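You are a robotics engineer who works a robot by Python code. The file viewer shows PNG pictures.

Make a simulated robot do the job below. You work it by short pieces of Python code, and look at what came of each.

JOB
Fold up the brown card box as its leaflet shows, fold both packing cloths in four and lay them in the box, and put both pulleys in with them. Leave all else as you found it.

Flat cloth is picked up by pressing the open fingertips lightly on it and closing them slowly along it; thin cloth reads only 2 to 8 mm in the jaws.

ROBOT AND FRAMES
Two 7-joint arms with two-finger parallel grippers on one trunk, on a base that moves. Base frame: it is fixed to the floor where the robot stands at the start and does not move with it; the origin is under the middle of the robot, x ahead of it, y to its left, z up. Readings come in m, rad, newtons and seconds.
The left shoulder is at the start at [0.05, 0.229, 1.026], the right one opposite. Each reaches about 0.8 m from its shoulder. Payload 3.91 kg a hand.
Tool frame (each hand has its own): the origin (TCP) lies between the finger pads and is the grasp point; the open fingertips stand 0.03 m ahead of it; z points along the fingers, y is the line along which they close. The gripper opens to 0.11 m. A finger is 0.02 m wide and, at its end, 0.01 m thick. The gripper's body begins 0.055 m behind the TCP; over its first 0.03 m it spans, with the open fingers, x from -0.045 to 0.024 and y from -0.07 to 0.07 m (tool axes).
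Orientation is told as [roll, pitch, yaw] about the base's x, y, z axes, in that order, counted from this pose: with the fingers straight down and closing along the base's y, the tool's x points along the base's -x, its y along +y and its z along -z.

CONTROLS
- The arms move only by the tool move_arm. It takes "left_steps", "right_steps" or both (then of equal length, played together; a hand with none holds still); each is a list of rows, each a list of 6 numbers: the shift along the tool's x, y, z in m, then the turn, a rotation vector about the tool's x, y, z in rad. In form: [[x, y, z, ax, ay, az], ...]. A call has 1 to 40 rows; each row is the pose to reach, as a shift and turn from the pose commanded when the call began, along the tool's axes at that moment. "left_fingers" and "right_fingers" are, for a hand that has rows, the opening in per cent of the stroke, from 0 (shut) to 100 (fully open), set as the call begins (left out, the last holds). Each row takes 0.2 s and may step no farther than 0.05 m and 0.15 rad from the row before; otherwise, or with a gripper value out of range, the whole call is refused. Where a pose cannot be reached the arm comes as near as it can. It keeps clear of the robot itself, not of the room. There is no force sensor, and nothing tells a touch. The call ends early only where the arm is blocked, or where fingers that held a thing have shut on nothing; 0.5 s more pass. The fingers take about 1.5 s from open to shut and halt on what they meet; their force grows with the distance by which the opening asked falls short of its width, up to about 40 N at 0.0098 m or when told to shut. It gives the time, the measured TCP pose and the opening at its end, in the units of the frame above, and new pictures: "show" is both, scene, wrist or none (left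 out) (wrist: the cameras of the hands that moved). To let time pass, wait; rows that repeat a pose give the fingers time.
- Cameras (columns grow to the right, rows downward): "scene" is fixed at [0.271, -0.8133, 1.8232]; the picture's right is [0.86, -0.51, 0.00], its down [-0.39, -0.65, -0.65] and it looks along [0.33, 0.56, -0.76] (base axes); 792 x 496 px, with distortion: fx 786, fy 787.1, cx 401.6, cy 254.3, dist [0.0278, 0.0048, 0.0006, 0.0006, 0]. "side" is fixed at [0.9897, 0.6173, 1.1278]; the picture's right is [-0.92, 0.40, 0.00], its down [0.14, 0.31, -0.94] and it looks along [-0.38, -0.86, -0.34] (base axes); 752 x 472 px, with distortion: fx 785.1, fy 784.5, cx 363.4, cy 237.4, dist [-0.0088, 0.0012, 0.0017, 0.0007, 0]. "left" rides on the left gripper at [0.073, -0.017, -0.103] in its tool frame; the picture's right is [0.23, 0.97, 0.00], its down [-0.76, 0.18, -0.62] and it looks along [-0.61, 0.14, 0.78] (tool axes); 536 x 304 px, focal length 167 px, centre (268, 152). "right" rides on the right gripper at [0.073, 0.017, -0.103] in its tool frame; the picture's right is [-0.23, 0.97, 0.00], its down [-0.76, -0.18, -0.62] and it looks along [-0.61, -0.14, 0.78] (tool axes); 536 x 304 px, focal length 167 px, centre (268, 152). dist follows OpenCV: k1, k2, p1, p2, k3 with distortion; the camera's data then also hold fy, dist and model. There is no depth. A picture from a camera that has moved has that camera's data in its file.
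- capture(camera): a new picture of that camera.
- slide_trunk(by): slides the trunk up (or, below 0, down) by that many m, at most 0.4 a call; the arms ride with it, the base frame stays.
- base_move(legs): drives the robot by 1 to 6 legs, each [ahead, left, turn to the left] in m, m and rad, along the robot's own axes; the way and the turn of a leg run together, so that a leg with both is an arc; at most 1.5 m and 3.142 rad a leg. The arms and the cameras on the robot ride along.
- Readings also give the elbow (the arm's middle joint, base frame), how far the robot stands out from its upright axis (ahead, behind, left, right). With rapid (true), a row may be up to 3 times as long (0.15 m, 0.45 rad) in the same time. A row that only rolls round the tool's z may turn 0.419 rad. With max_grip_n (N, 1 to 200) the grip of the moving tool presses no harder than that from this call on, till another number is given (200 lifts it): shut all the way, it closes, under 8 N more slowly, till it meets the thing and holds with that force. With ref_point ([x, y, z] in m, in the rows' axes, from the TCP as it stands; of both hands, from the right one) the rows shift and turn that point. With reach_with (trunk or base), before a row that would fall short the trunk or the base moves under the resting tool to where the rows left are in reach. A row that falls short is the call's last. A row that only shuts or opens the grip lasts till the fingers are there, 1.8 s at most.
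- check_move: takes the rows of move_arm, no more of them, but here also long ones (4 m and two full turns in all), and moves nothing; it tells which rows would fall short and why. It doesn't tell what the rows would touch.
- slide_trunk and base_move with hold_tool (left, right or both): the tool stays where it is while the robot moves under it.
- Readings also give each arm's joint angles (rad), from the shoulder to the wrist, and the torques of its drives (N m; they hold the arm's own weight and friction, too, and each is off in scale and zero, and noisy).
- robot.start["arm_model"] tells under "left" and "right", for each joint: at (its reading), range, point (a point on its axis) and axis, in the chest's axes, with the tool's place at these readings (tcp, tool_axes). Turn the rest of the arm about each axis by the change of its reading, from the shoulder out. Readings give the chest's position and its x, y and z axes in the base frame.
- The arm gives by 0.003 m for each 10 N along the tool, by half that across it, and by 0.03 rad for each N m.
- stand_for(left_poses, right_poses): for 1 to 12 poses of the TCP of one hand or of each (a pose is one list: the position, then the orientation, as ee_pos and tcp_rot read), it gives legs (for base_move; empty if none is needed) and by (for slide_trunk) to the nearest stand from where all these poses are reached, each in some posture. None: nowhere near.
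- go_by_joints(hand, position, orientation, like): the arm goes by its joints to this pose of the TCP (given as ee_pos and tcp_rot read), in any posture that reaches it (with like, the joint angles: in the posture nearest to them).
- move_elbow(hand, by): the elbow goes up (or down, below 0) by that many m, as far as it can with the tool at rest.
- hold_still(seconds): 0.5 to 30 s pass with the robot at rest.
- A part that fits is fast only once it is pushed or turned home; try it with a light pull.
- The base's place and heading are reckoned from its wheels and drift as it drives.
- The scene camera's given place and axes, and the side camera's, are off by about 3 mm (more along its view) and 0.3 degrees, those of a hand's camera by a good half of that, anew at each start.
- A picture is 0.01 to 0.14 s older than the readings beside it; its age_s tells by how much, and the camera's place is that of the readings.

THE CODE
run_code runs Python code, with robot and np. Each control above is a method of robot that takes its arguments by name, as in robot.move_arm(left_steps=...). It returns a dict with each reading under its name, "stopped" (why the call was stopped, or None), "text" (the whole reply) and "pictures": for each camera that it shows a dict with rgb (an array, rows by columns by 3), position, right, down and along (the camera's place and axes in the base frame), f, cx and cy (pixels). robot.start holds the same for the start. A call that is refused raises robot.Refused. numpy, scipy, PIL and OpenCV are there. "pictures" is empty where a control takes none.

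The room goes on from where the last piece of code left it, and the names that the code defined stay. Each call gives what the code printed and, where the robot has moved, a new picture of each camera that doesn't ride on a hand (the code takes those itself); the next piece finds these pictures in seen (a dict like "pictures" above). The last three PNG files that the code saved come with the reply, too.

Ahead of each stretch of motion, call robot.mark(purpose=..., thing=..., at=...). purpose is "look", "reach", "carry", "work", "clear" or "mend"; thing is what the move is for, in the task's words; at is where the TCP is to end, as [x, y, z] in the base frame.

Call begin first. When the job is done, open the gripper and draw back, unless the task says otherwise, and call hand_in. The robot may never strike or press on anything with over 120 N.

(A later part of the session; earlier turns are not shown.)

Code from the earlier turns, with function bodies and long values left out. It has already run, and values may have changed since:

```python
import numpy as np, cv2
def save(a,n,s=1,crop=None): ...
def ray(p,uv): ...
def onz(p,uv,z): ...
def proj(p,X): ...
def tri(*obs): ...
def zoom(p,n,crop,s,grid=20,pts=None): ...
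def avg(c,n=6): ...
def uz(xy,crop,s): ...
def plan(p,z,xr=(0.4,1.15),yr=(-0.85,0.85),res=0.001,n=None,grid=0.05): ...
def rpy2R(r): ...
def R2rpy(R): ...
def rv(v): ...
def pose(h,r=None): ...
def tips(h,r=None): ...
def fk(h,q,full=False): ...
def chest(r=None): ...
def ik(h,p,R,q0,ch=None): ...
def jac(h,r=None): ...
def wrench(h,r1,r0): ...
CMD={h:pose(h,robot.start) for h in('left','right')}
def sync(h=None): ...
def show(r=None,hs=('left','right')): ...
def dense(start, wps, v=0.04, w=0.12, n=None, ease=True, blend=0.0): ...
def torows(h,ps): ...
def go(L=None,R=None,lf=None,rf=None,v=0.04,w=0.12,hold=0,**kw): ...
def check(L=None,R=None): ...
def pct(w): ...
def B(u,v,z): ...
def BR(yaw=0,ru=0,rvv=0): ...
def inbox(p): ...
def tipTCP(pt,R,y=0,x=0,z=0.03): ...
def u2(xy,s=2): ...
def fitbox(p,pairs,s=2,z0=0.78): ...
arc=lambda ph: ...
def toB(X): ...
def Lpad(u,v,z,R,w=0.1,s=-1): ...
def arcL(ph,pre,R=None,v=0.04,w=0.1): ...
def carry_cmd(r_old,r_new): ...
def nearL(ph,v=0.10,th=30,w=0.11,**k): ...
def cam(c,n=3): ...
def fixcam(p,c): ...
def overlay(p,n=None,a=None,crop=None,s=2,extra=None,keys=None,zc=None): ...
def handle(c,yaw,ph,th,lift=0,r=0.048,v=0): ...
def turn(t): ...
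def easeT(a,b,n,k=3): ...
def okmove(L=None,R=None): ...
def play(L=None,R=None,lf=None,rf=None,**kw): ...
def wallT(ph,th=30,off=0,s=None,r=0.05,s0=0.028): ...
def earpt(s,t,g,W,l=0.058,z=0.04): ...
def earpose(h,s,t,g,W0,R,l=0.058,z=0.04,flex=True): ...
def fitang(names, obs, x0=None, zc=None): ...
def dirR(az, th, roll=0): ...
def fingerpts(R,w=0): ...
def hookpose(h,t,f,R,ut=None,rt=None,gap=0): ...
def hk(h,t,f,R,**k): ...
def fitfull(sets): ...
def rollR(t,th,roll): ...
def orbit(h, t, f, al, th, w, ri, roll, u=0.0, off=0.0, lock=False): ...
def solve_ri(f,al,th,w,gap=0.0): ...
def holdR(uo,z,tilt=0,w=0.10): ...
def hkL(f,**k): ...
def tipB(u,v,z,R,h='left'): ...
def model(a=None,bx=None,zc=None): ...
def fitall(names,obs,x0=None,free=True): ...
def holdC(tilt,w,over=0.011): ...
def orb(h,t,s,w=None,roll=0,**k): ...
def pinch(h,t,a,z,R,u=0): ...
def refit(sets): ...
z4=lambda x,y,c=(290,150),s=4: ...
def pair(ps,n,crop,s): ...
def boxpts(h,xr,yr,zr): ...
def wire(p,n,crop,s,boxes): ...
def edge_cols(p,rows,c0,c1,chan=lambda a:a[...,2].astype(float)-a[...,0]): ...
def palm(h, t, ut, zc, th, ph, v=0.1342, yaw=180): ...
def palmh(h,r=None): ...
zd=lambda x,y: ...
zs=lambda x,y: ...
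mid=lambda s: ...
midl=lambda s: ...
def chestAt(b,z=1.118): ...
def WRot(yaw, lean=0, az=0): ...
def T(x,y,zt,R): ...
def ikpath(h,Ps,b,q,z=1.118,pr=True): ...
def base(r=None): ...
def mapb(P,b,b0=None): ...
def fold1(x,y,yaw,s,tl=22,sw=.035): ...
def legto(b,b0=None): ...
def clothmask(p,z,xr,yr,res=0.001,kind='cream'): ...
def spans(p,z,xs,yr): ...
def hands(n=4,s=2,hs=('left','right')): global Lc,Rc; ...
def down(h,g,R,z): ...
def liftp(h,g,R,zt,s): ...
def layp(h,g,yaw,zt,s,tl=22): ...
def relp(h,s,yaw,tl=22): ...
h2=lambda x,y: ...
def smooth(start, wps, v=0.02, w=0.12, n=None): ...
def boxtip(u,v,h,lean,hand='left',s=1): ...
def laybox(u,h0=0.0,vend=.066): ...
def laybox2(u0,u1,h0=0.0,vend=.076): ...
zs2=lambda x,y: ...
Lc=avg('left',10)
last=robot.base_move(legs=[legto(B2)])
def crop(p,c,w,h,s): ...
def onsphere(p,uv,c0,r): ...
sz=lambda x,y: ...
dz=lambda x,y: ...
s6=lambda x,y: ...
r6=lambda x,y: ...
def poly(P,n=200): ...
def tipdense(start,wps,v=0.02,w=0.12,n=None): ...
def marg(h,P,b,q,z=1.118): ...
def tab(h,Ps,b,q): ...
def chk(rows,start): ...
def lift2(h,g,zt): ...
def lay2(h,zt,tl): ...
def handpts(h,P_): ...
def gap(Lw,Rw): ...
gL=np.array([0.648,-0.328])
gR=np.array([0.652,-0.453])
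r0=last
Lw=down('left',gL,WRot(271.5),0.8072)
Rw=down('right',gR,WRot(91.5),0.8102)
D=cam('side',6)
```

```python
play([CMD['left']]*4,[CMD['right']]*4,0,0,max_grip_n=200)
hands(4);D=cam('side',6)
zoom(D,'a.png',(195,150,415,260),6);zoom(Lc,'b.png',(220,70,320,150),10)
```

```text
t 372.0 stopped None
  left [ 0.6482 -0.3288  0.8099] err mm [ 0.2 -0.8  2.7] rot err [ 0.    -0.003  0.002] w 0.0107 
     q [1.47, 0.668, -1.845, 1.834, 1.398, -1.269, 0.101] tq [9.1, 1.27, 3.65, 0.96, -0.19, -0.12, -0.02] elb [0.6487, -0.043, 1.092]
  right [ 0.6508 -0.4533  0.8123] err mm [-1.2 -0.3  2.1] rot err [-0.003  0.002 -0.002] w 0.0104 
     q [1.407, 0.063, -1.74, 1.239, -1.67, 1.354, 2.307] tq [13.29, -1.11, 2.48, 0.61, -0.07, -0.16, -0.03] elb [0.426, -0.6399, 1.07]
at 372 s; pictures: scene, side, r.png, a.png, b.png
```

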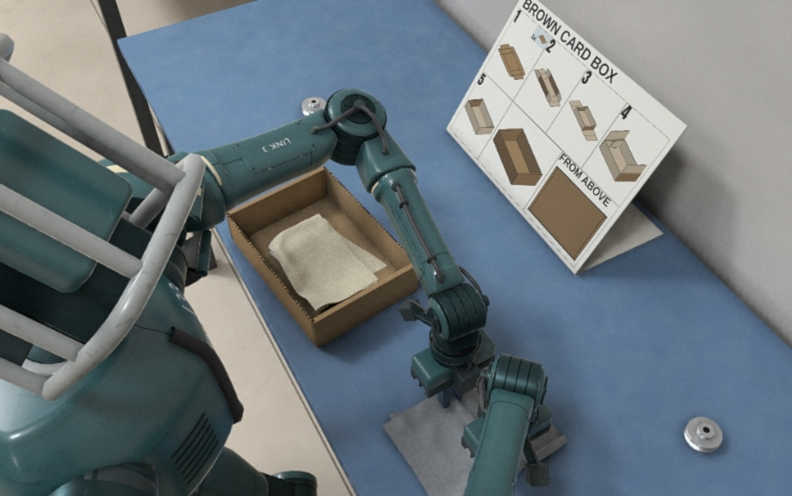

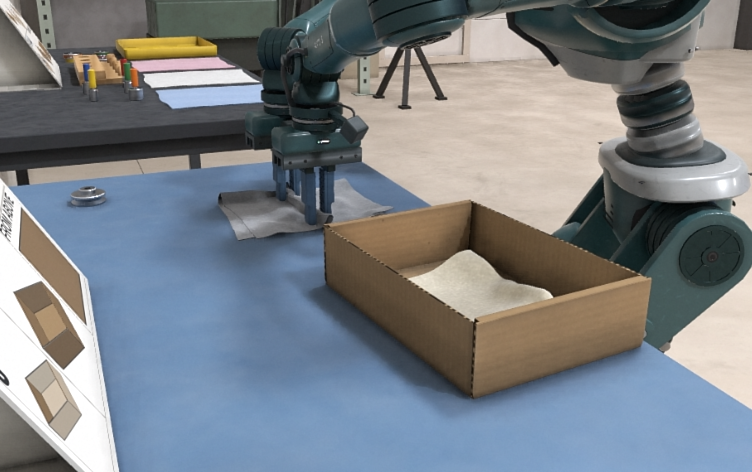

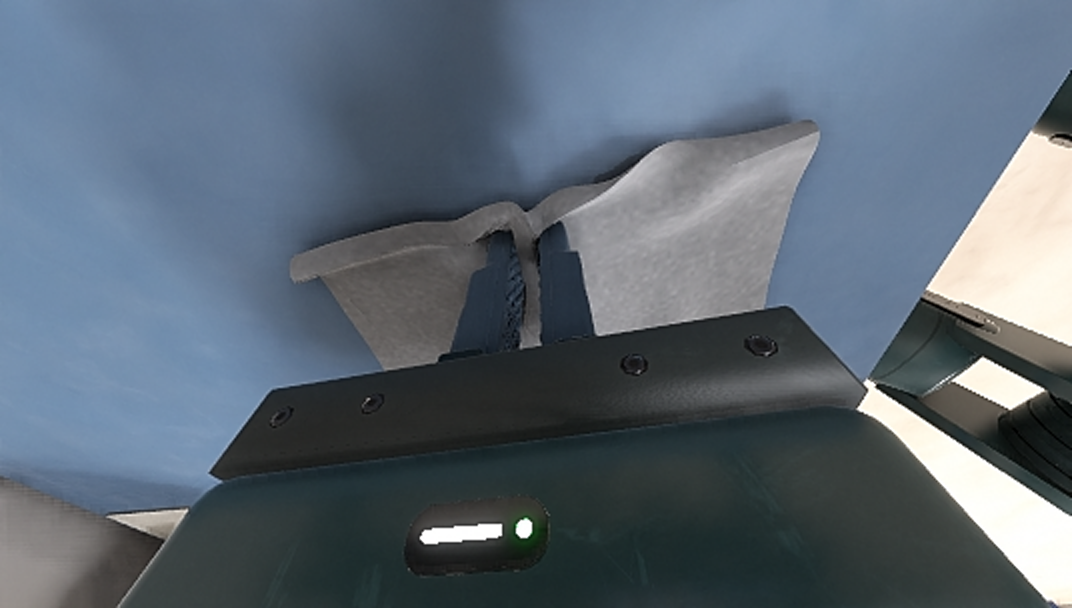

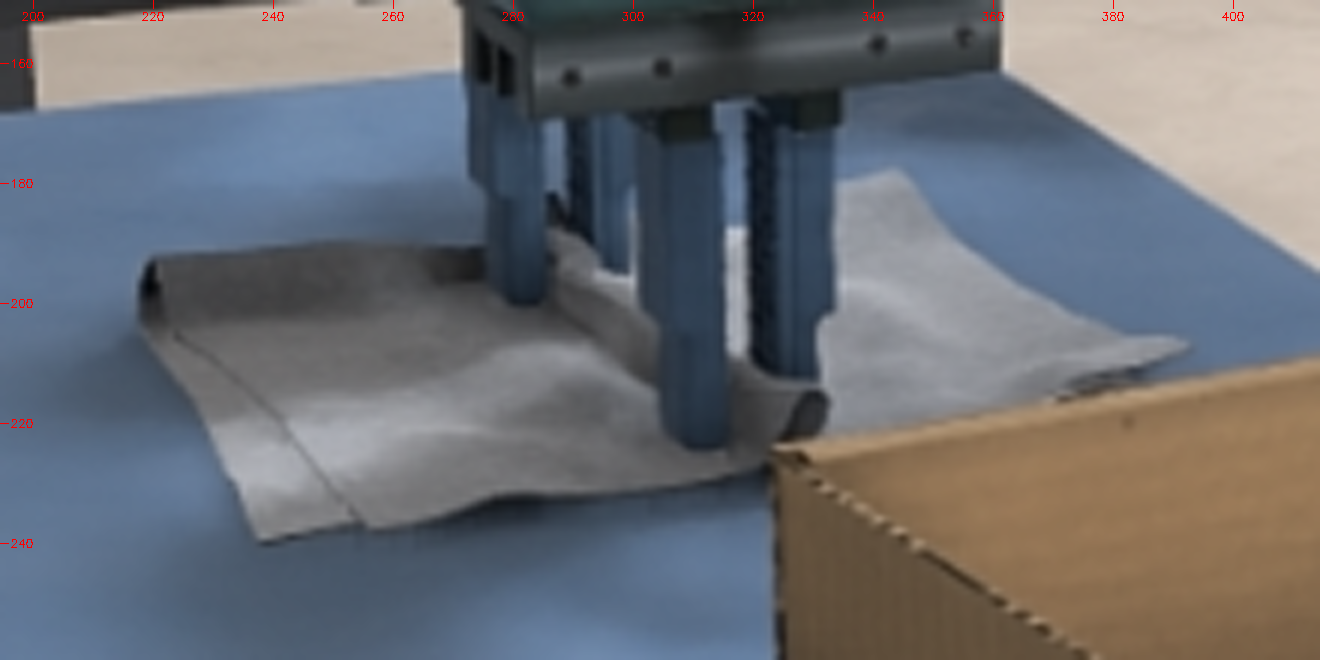

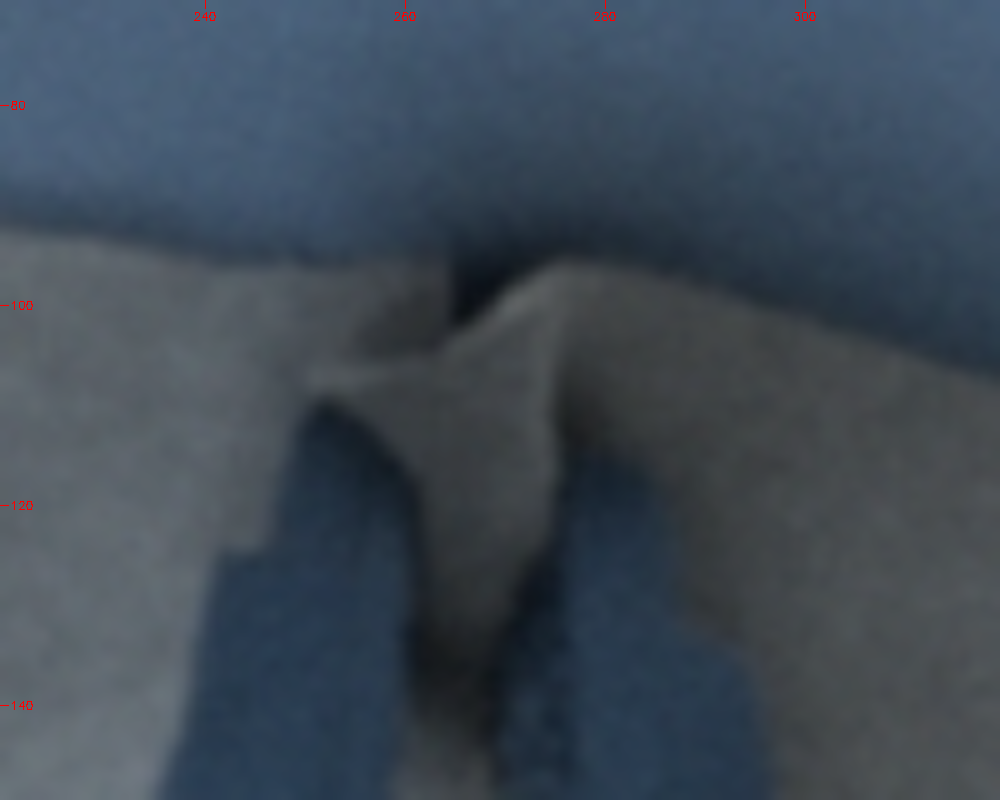

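```python
robot.mark(purpose='work',thing='grey packing cloth',at=[0.648,-0.328,1.01])
Lw=dense(CMD['left'],[(np.r_[gL,0.858],WRot(271.5))],n=5);Rw=dense(CMD['right'],[(np.r_[gR,0.861],WRot(91.5))],n=5)
play(Lw,Rw)
hands(4);D=cam('side',6)
zoom(D,'a.png',(195,130,415,260),6)
```

```text
t 373.4 stopped None
  left [ 0.6482 -0.3282  0.8592] err mm [ 0.2 -0.2  1.2] rot err [ 0.    -0.002  0.002] w 0.0107 
     q [1.548, 0.698, -1.784, 1.89, 1.478, -1.361, 0.103] tq [11.36, 0.88, 5.72, 0.69, 0.23, -0.23, -0.04] elb [0.6491, -0.035, 1.1129]
  right [ 0.651  -0.4538  0.861 ] err mm [-1.  -0.8  0. ] rot err [-0.005  0.004 -0.002] w 0.01 
     q [1.487, 0.086, -1.689, 1.295, -1.618, 1.433, 2.325] tq [16.21, -0.48, 3.91, -0.2, -0.03, 0.18, -0.08] elb [0.4271, -0.6471, 1.095]
at 374 s; pictures: scene, side, l.png, r.png, a.png
```

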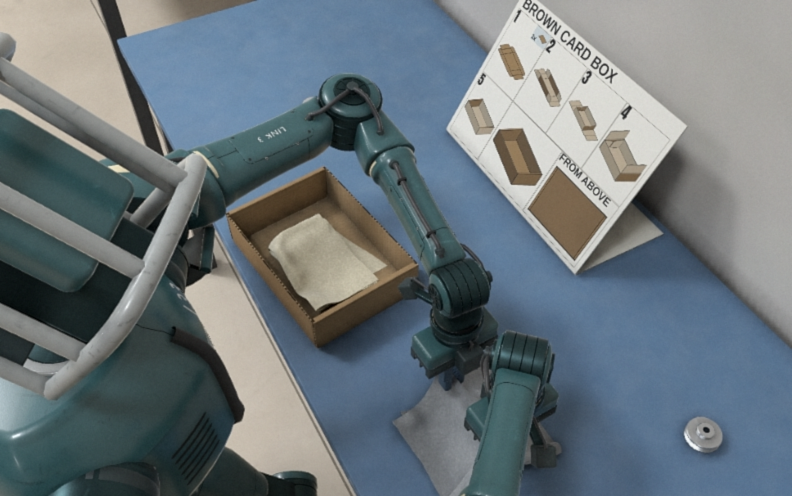

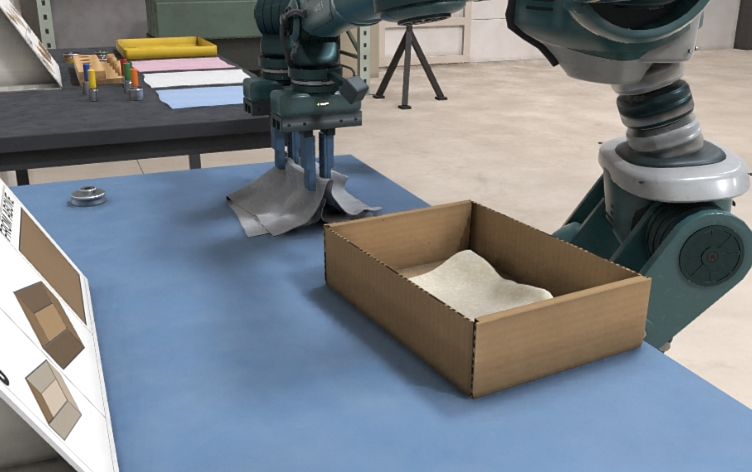

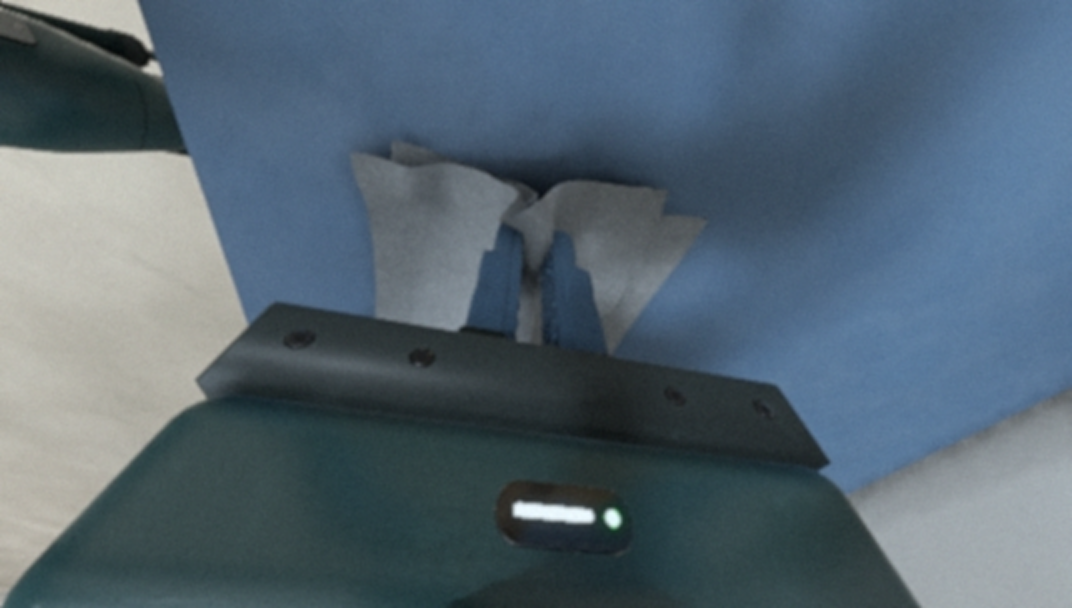

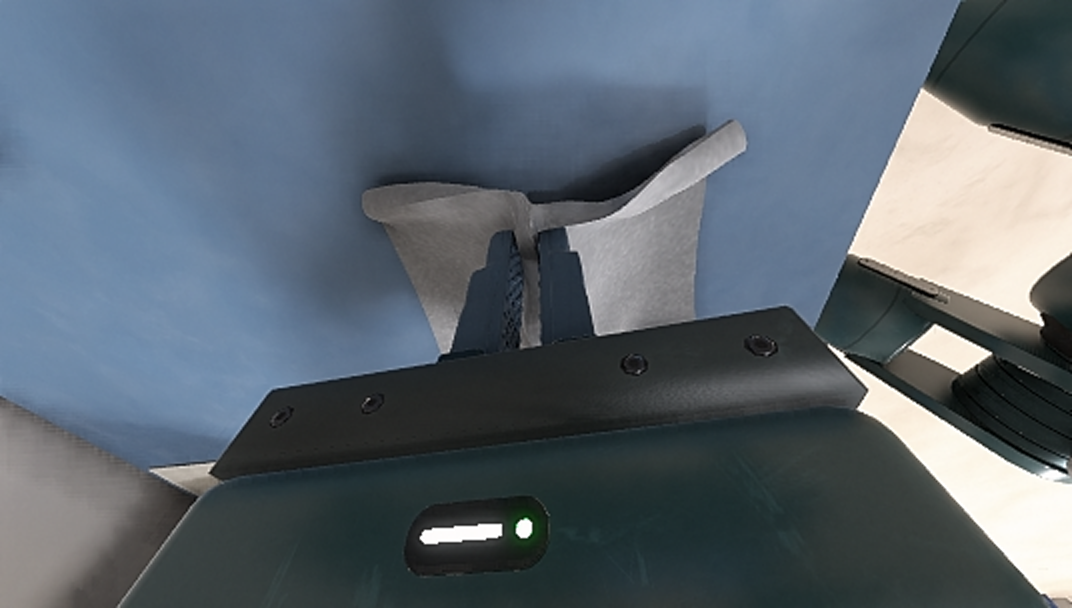

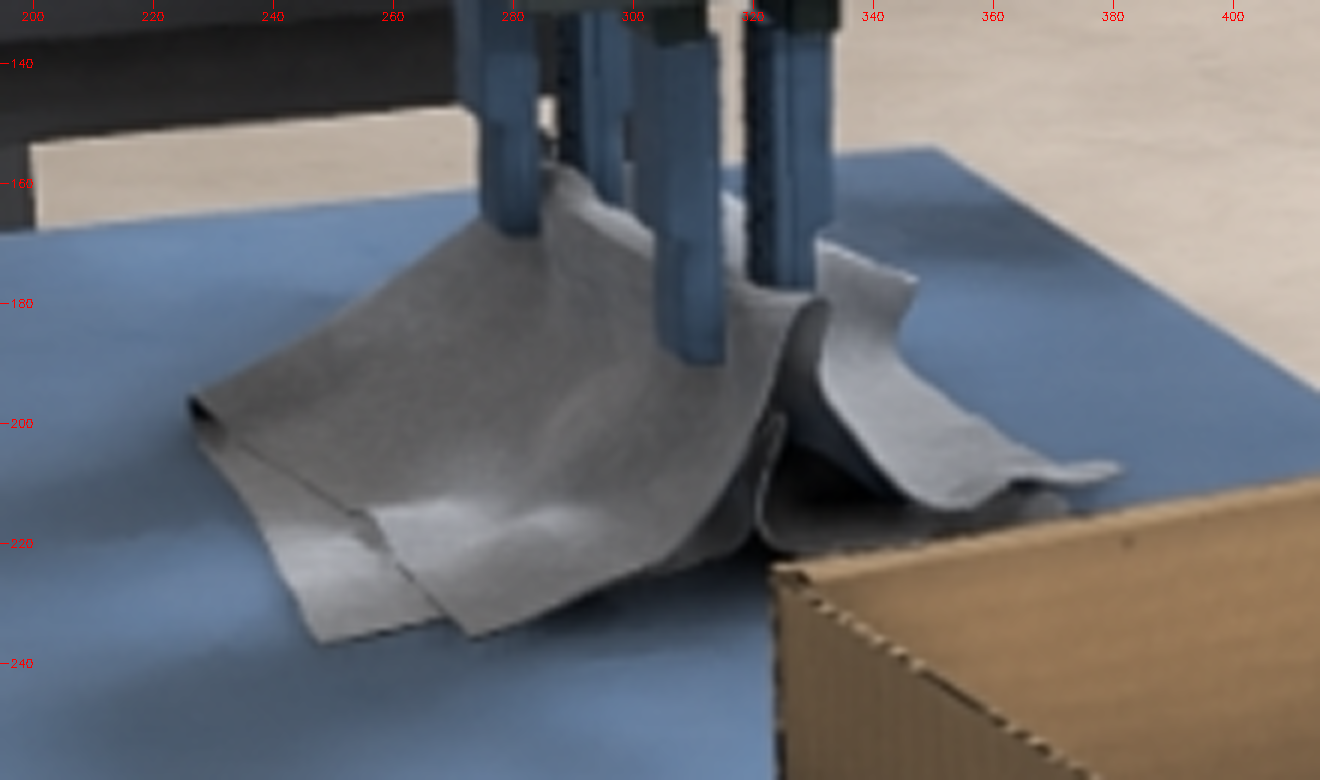

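```python
robot.mark(purpose='mend',thing='grey packing cloth',at=[0.648,-0.328,0.836])
play(dense(CMD['left'],[(np.r_[gL,0.836],WRot(271.5))],n=3),None)
hands(4);D=cam('side',8)
zoom(D,'a.png',(255,160,385,245),10);zoom(Lc,'b.png',(200,60,340,150),8)
```

```text
t 374.5 stopped None
  left [ 0.6482 -0.3286  0.8363] err mm [ 0.2 -0.6  0.3] rot err [ 0.    -0.002  0.002] w 0.0107 
     q [1.527, 0.682, -1.829, 1.869, 1.449, -1.309, 0.105] tq [10.97, 0.14, 5.12, 0.62, 0.0, -0.16, -0.01] elb [0.6502, -0.0391, 1.107]
at 374 s; pictures: scene, side, r.png, a.png, b.png
```

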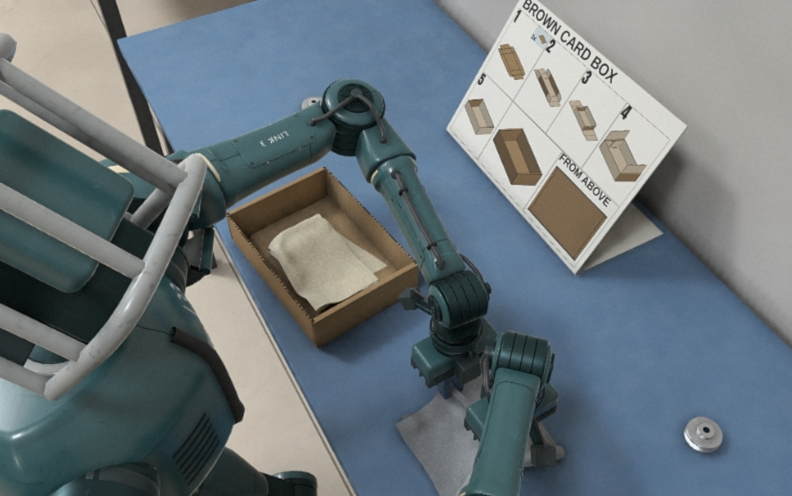

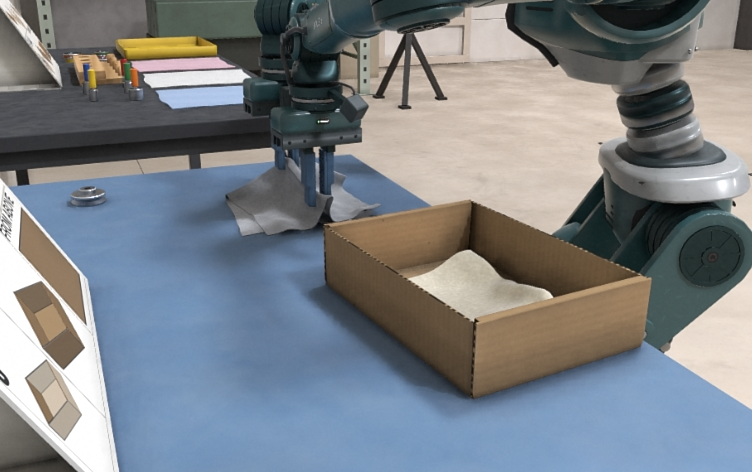

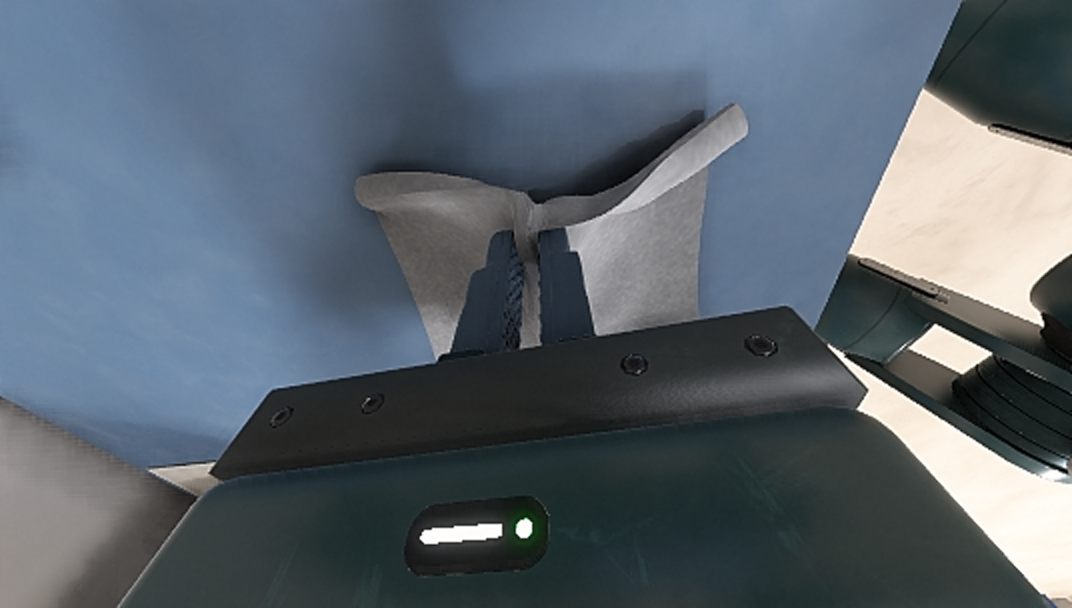

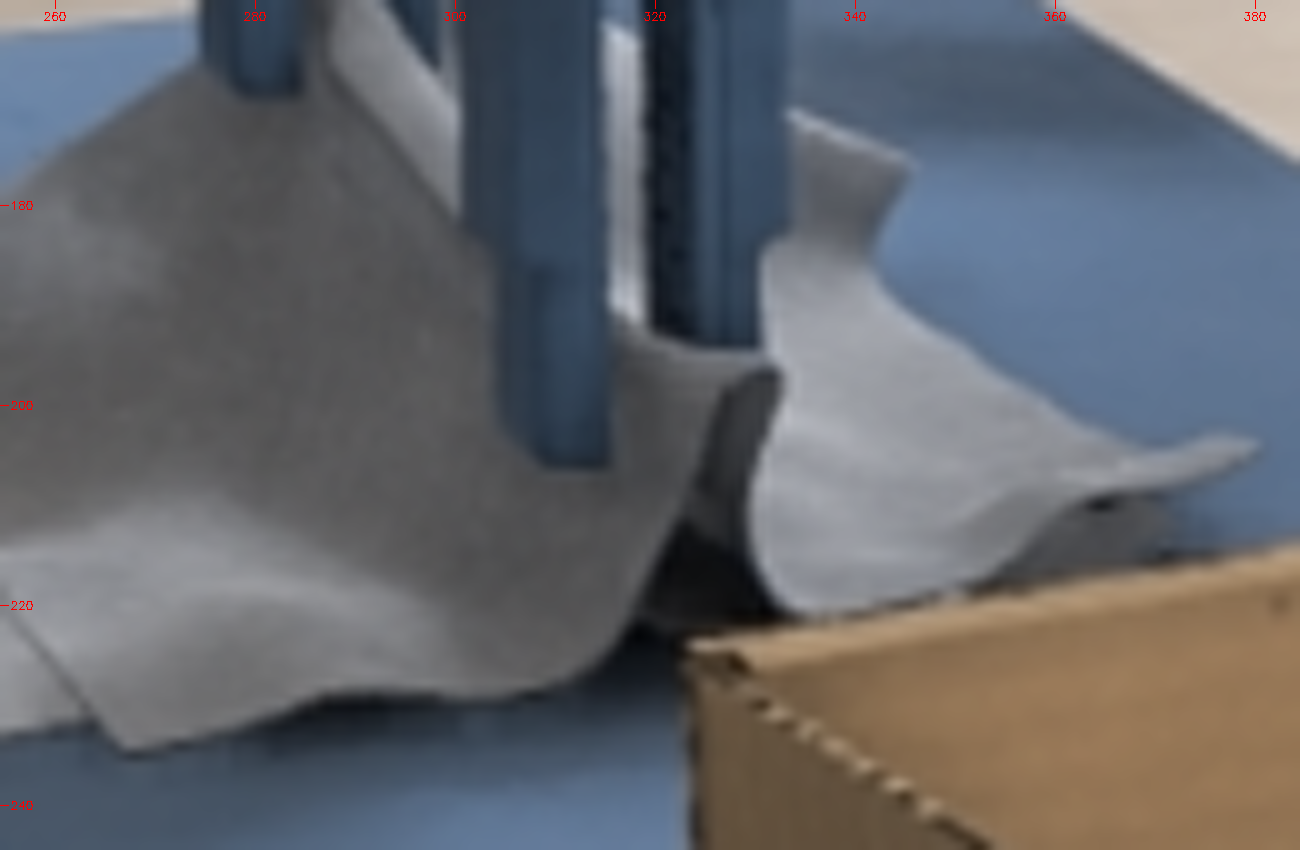

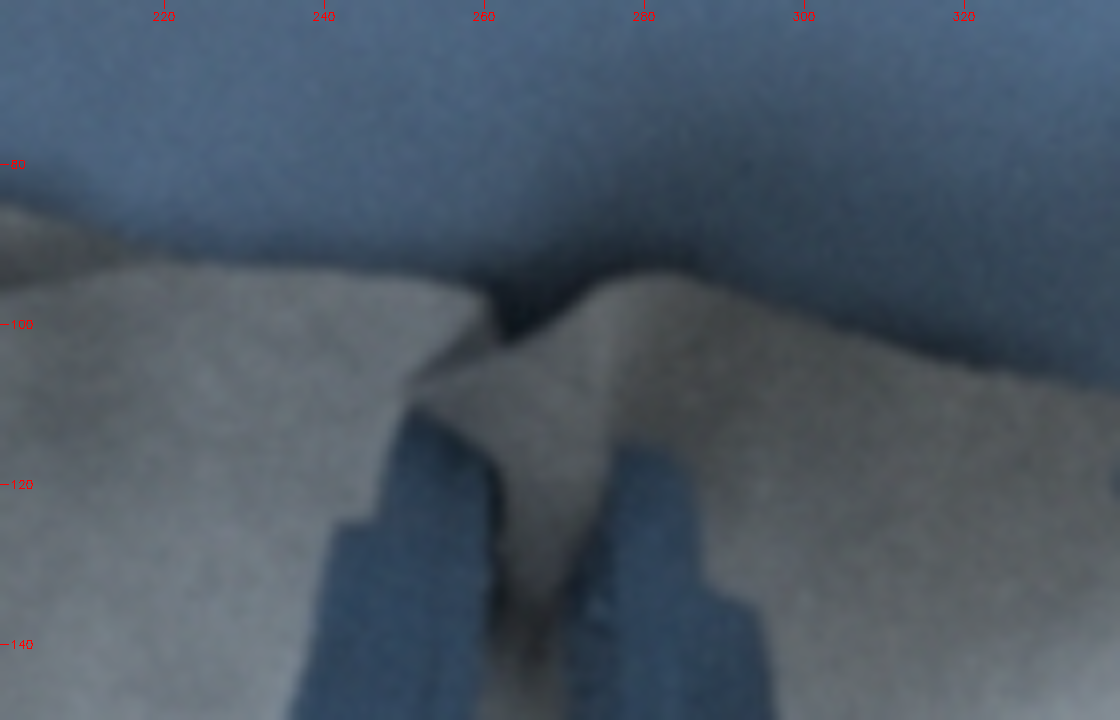

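```python
r0=last
Pn=T(0.648,-0.322,0.7862,WRot(271.5,40,91.5))
Lw=[CMD['left']]+tipdense(CMD['left'],[T(0.648,-0.324,0.797,WRot(271.5,30,91.5)),Pn],0.01,0.125,n=7)
print(chk(Lw,CMD['left']),gap(Lw,[CMD['right']]*8), handpts('left',Pn)[:,1].max())
hp=handpts('left',Pn);print('lowest near box',hp[hp[:,1]>-0.145][:,2].min(), 'ymax below rim',hp[hp[:,2]<0.853][:,1].max())
play(Lw,None,pct(0.038))
print(wrench('left',last,r0)[0])
hands(4);D=cam('side',8)
zoom(D,'a.png',(255,160,385,245),10)
```

```text
(np.float64(0.0098034893726184), np.float64(0.11469306513105598)) [0.024, 0.034, 0.05, 0.062, 0.074, 0.087, 0.102, 0.11] -0.06370644275625245
lowest near box 0.8483185721459774 ymax below rim -0.13926730987598784
t 376.9 stopped None
  left [ 0.6479 -0.3026  0.8098] err mm [0.4 0.1 0.6] rot err [-0.002  0.001  0.   ] w 0.0377 
     q [1.236, 1.131, -1.763, 2.037, 1.356, -0.511, -0.223] tq [8.0, 2.05, 5.47, 2.52, 0.23, 0.61, -0.11] elb [0.587, 0.092, 1.0701]
[-5.5  7.   4.1]
at 377 s; pictures: scene, side, l.png, r.png, a.png
```

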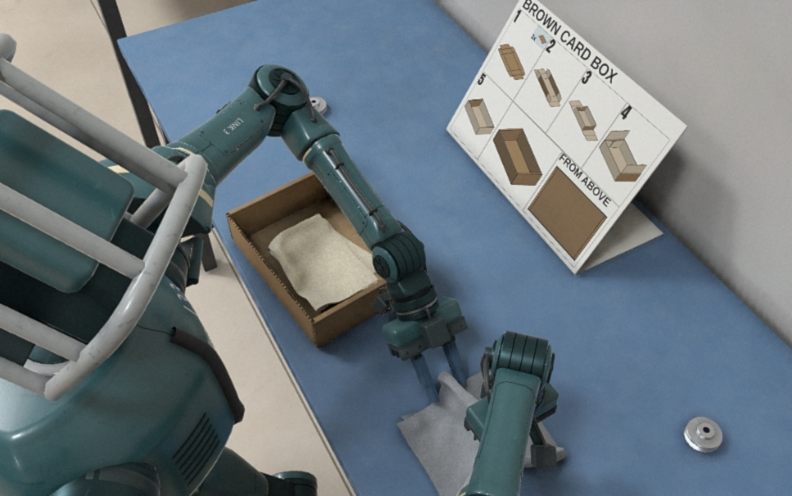

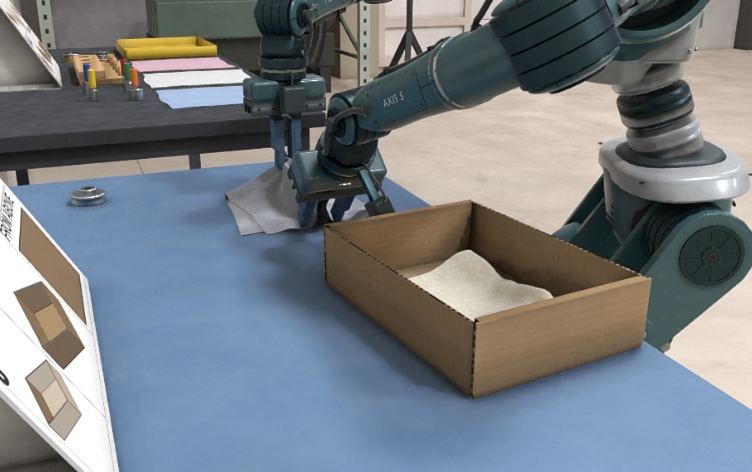

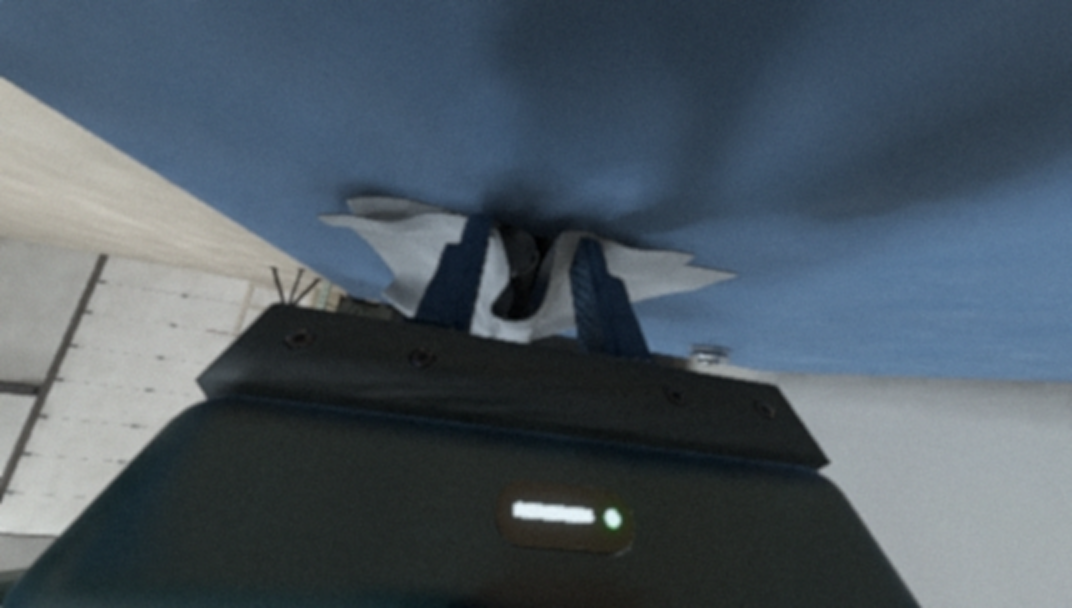

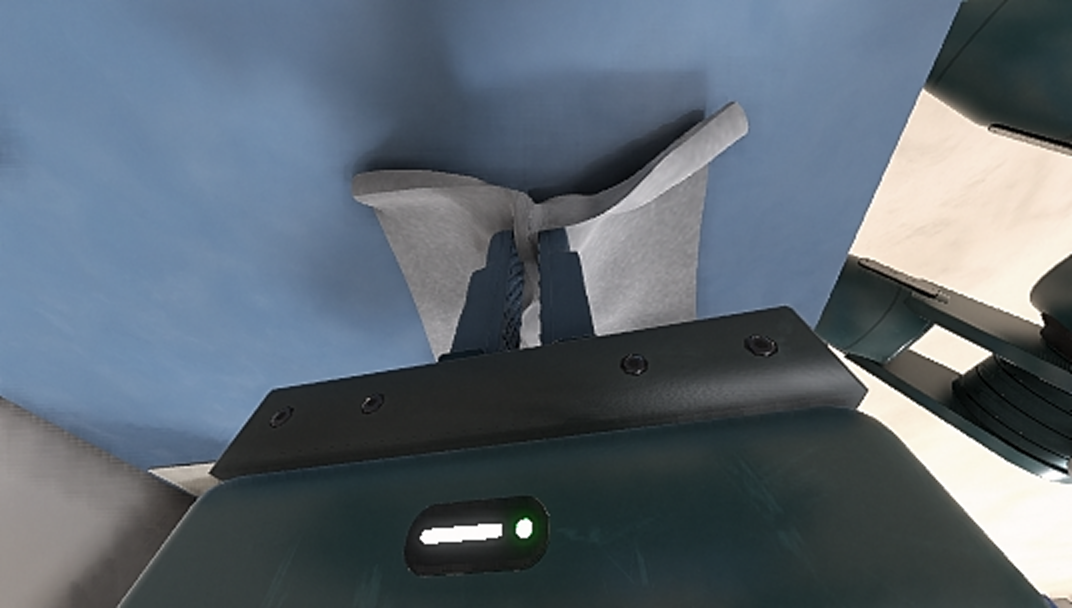

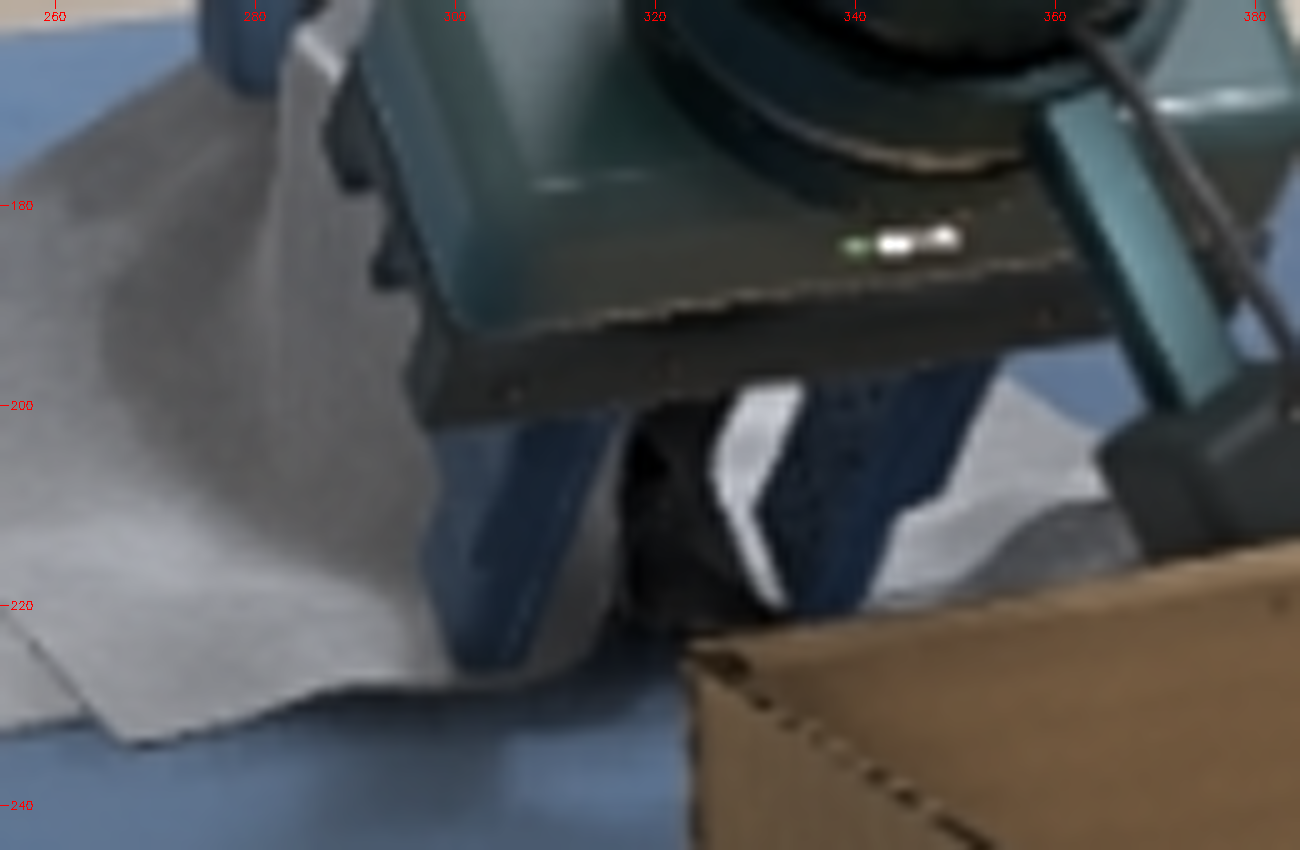

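```python
hands(24,hs=('left',));D=cam('side',16)
def bright(p,g=0.5):
    q=dict(p);q['rgb']=(255*(p['rgb']/255.)**g).astype(np.uint8);return q
zoom(bright(Lc,.5),'a.png',(215,90,325,180),11);zoom(bright(D,.45),'b.png',(290,185,350,240),16)
```

```text
at 377 s; pictures: l.png, a.png, b.png
```

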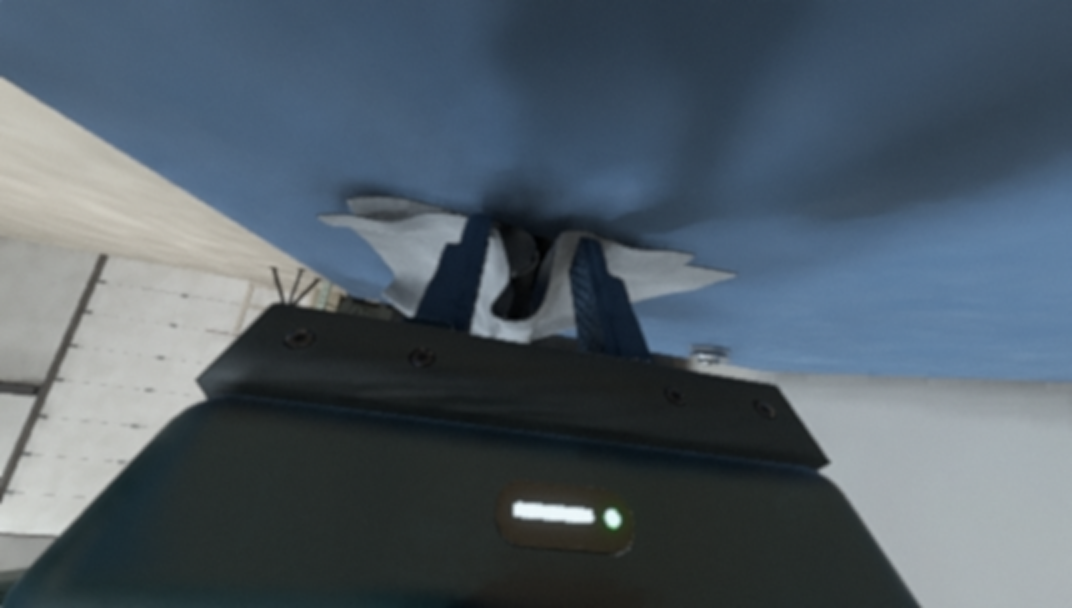

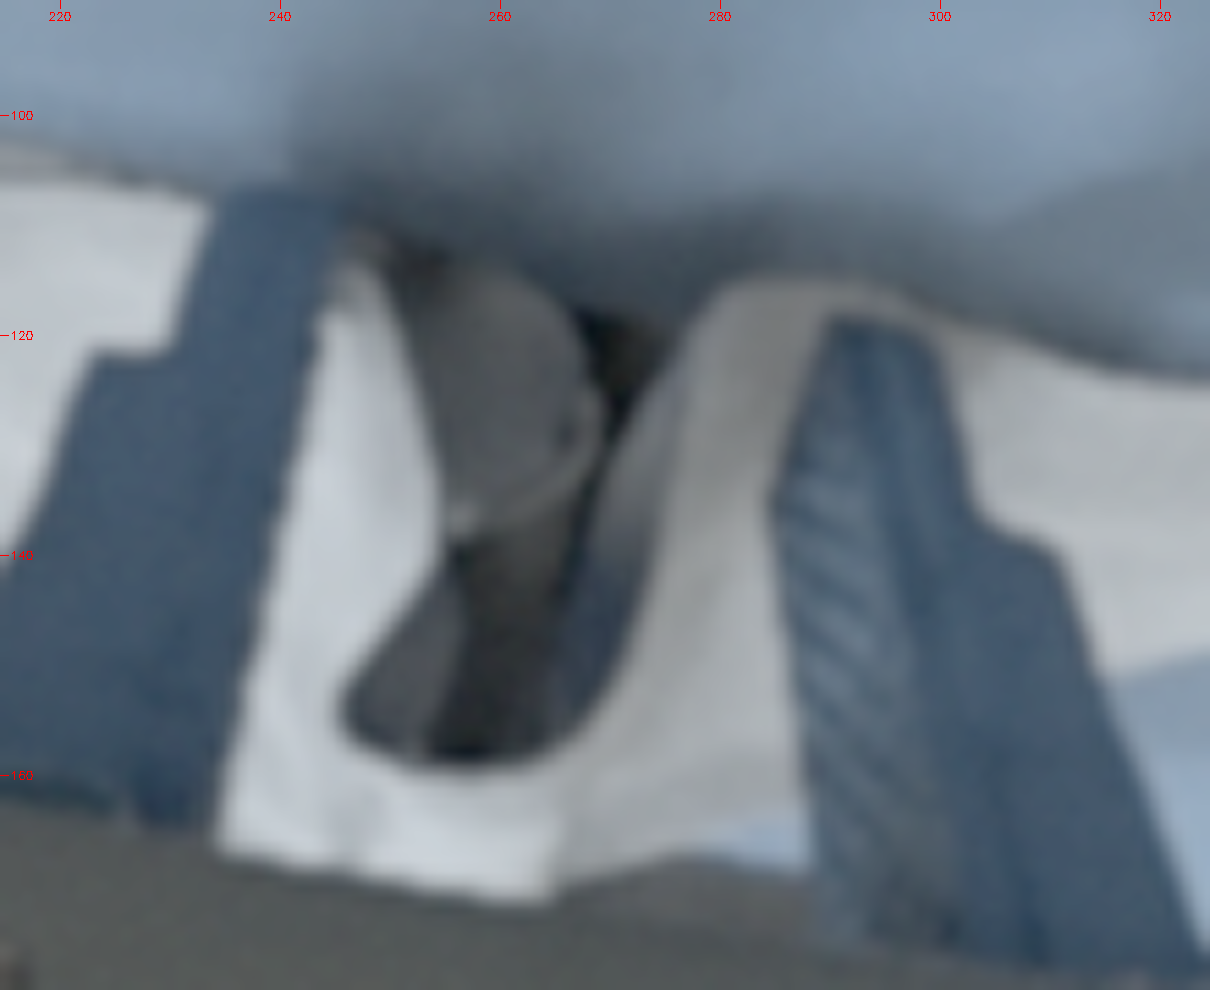

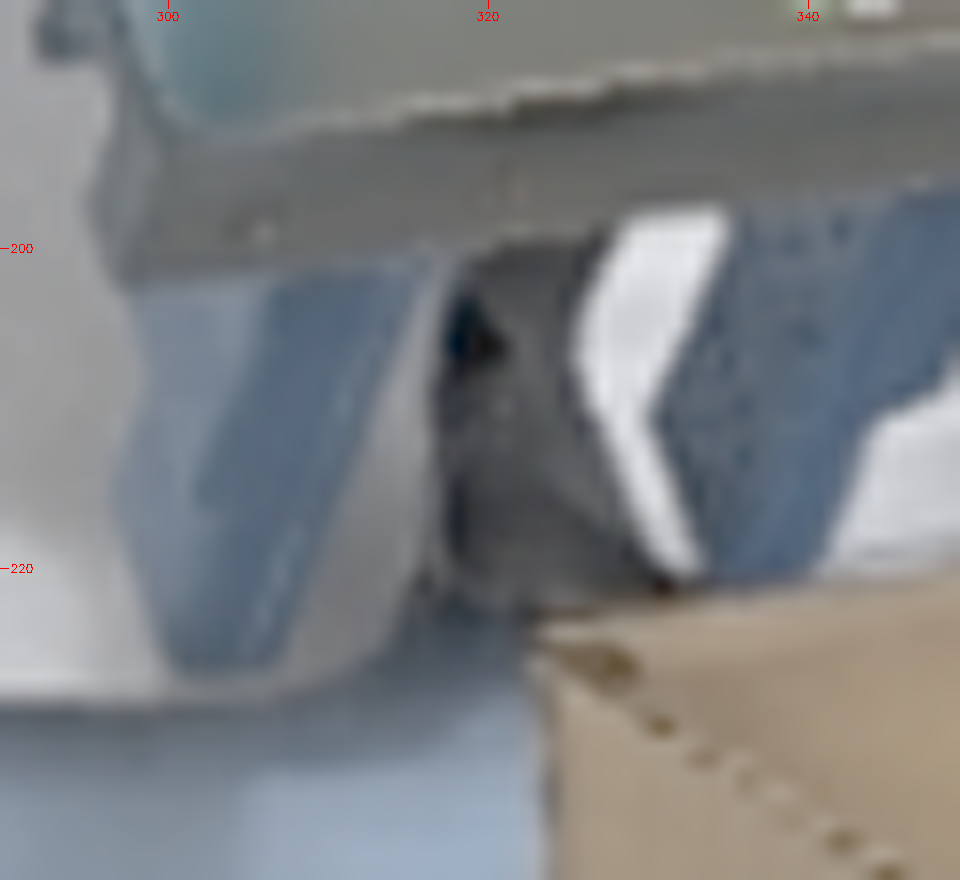

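```python
for uv in[(260,114),(255,112.5),(285,114.5),(225,106.5),(270,118)]: print(uv,onz(Lc,uv,0.780).round(4))
print(tri((Lc,(262,114)),(D,(321,222.5))),tri((Lc,(268,128)),(D,(317.5,212))),tri((Lc,(257,137)),(D,(322,207))))
print(tri((Lc,(254.5,137)),(D,(325.5,206))))
```

```text
(260, 114) [ 0.6424 -0.3231  0.78  ]
(255, 112.5) [ 0.6377 -0.3224  0.78  ]
(285, 114.5) [ 0.6629 -0.3127  0.78  ]
(225, 106.5) [ 0.6111 -0.3241  0.78  ]
(270, 118) [ 0.6526 -0.3268  0.78  ]
(array([ 0.64348498, -0.31400975,  0.78496268]), [0.001166524029104891, 0.001166524029105047]) (array([ 0.64961437, -0.30962035,  0.79978451]), [0.003140456731680185, 0.0031404567316802136]) (array([ 0.64221139, -0.31340837,  0.80628505]), [0.0015898288248637955, 0.001589828824863969])
(array([ 0.63967982, -0.30689324,  0.80892862]), [0.0018866209183619506, 0.0018866209183619352])
at 377 s; pictures: none, as the robot has not moved
```

```python
Pn=T(0.647,-0.326,0.7868,WRot(271.5,40,91.5))
play([Pn]*4,None,0,max_grip_n=200)
hands(8);D=cam('side',8)
zoom(bright(Lc,.6),'a.png',(215,90,325,180),9);zoom(D,'b.png',(215,150,385,245),7)
```

```text
t 378.0 stopped None
  left [ 0.6469 -0.3072  0.8099] err mm [ 0.4 -0.5  0.1] rot err [-0.002  0.001  0.   ] w 0.0037 
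     q [1.234, 1.119, -1.761, 2.035, 1.337, -0.515, -0.197] tq [8.14, 2.61, 5.38, 2.24, 0.14, 0.63, 0.03] elb [0.59, 0.088, 1.069]
at 378 s; pictures: scene, side, r.png, a.png, b.png
```

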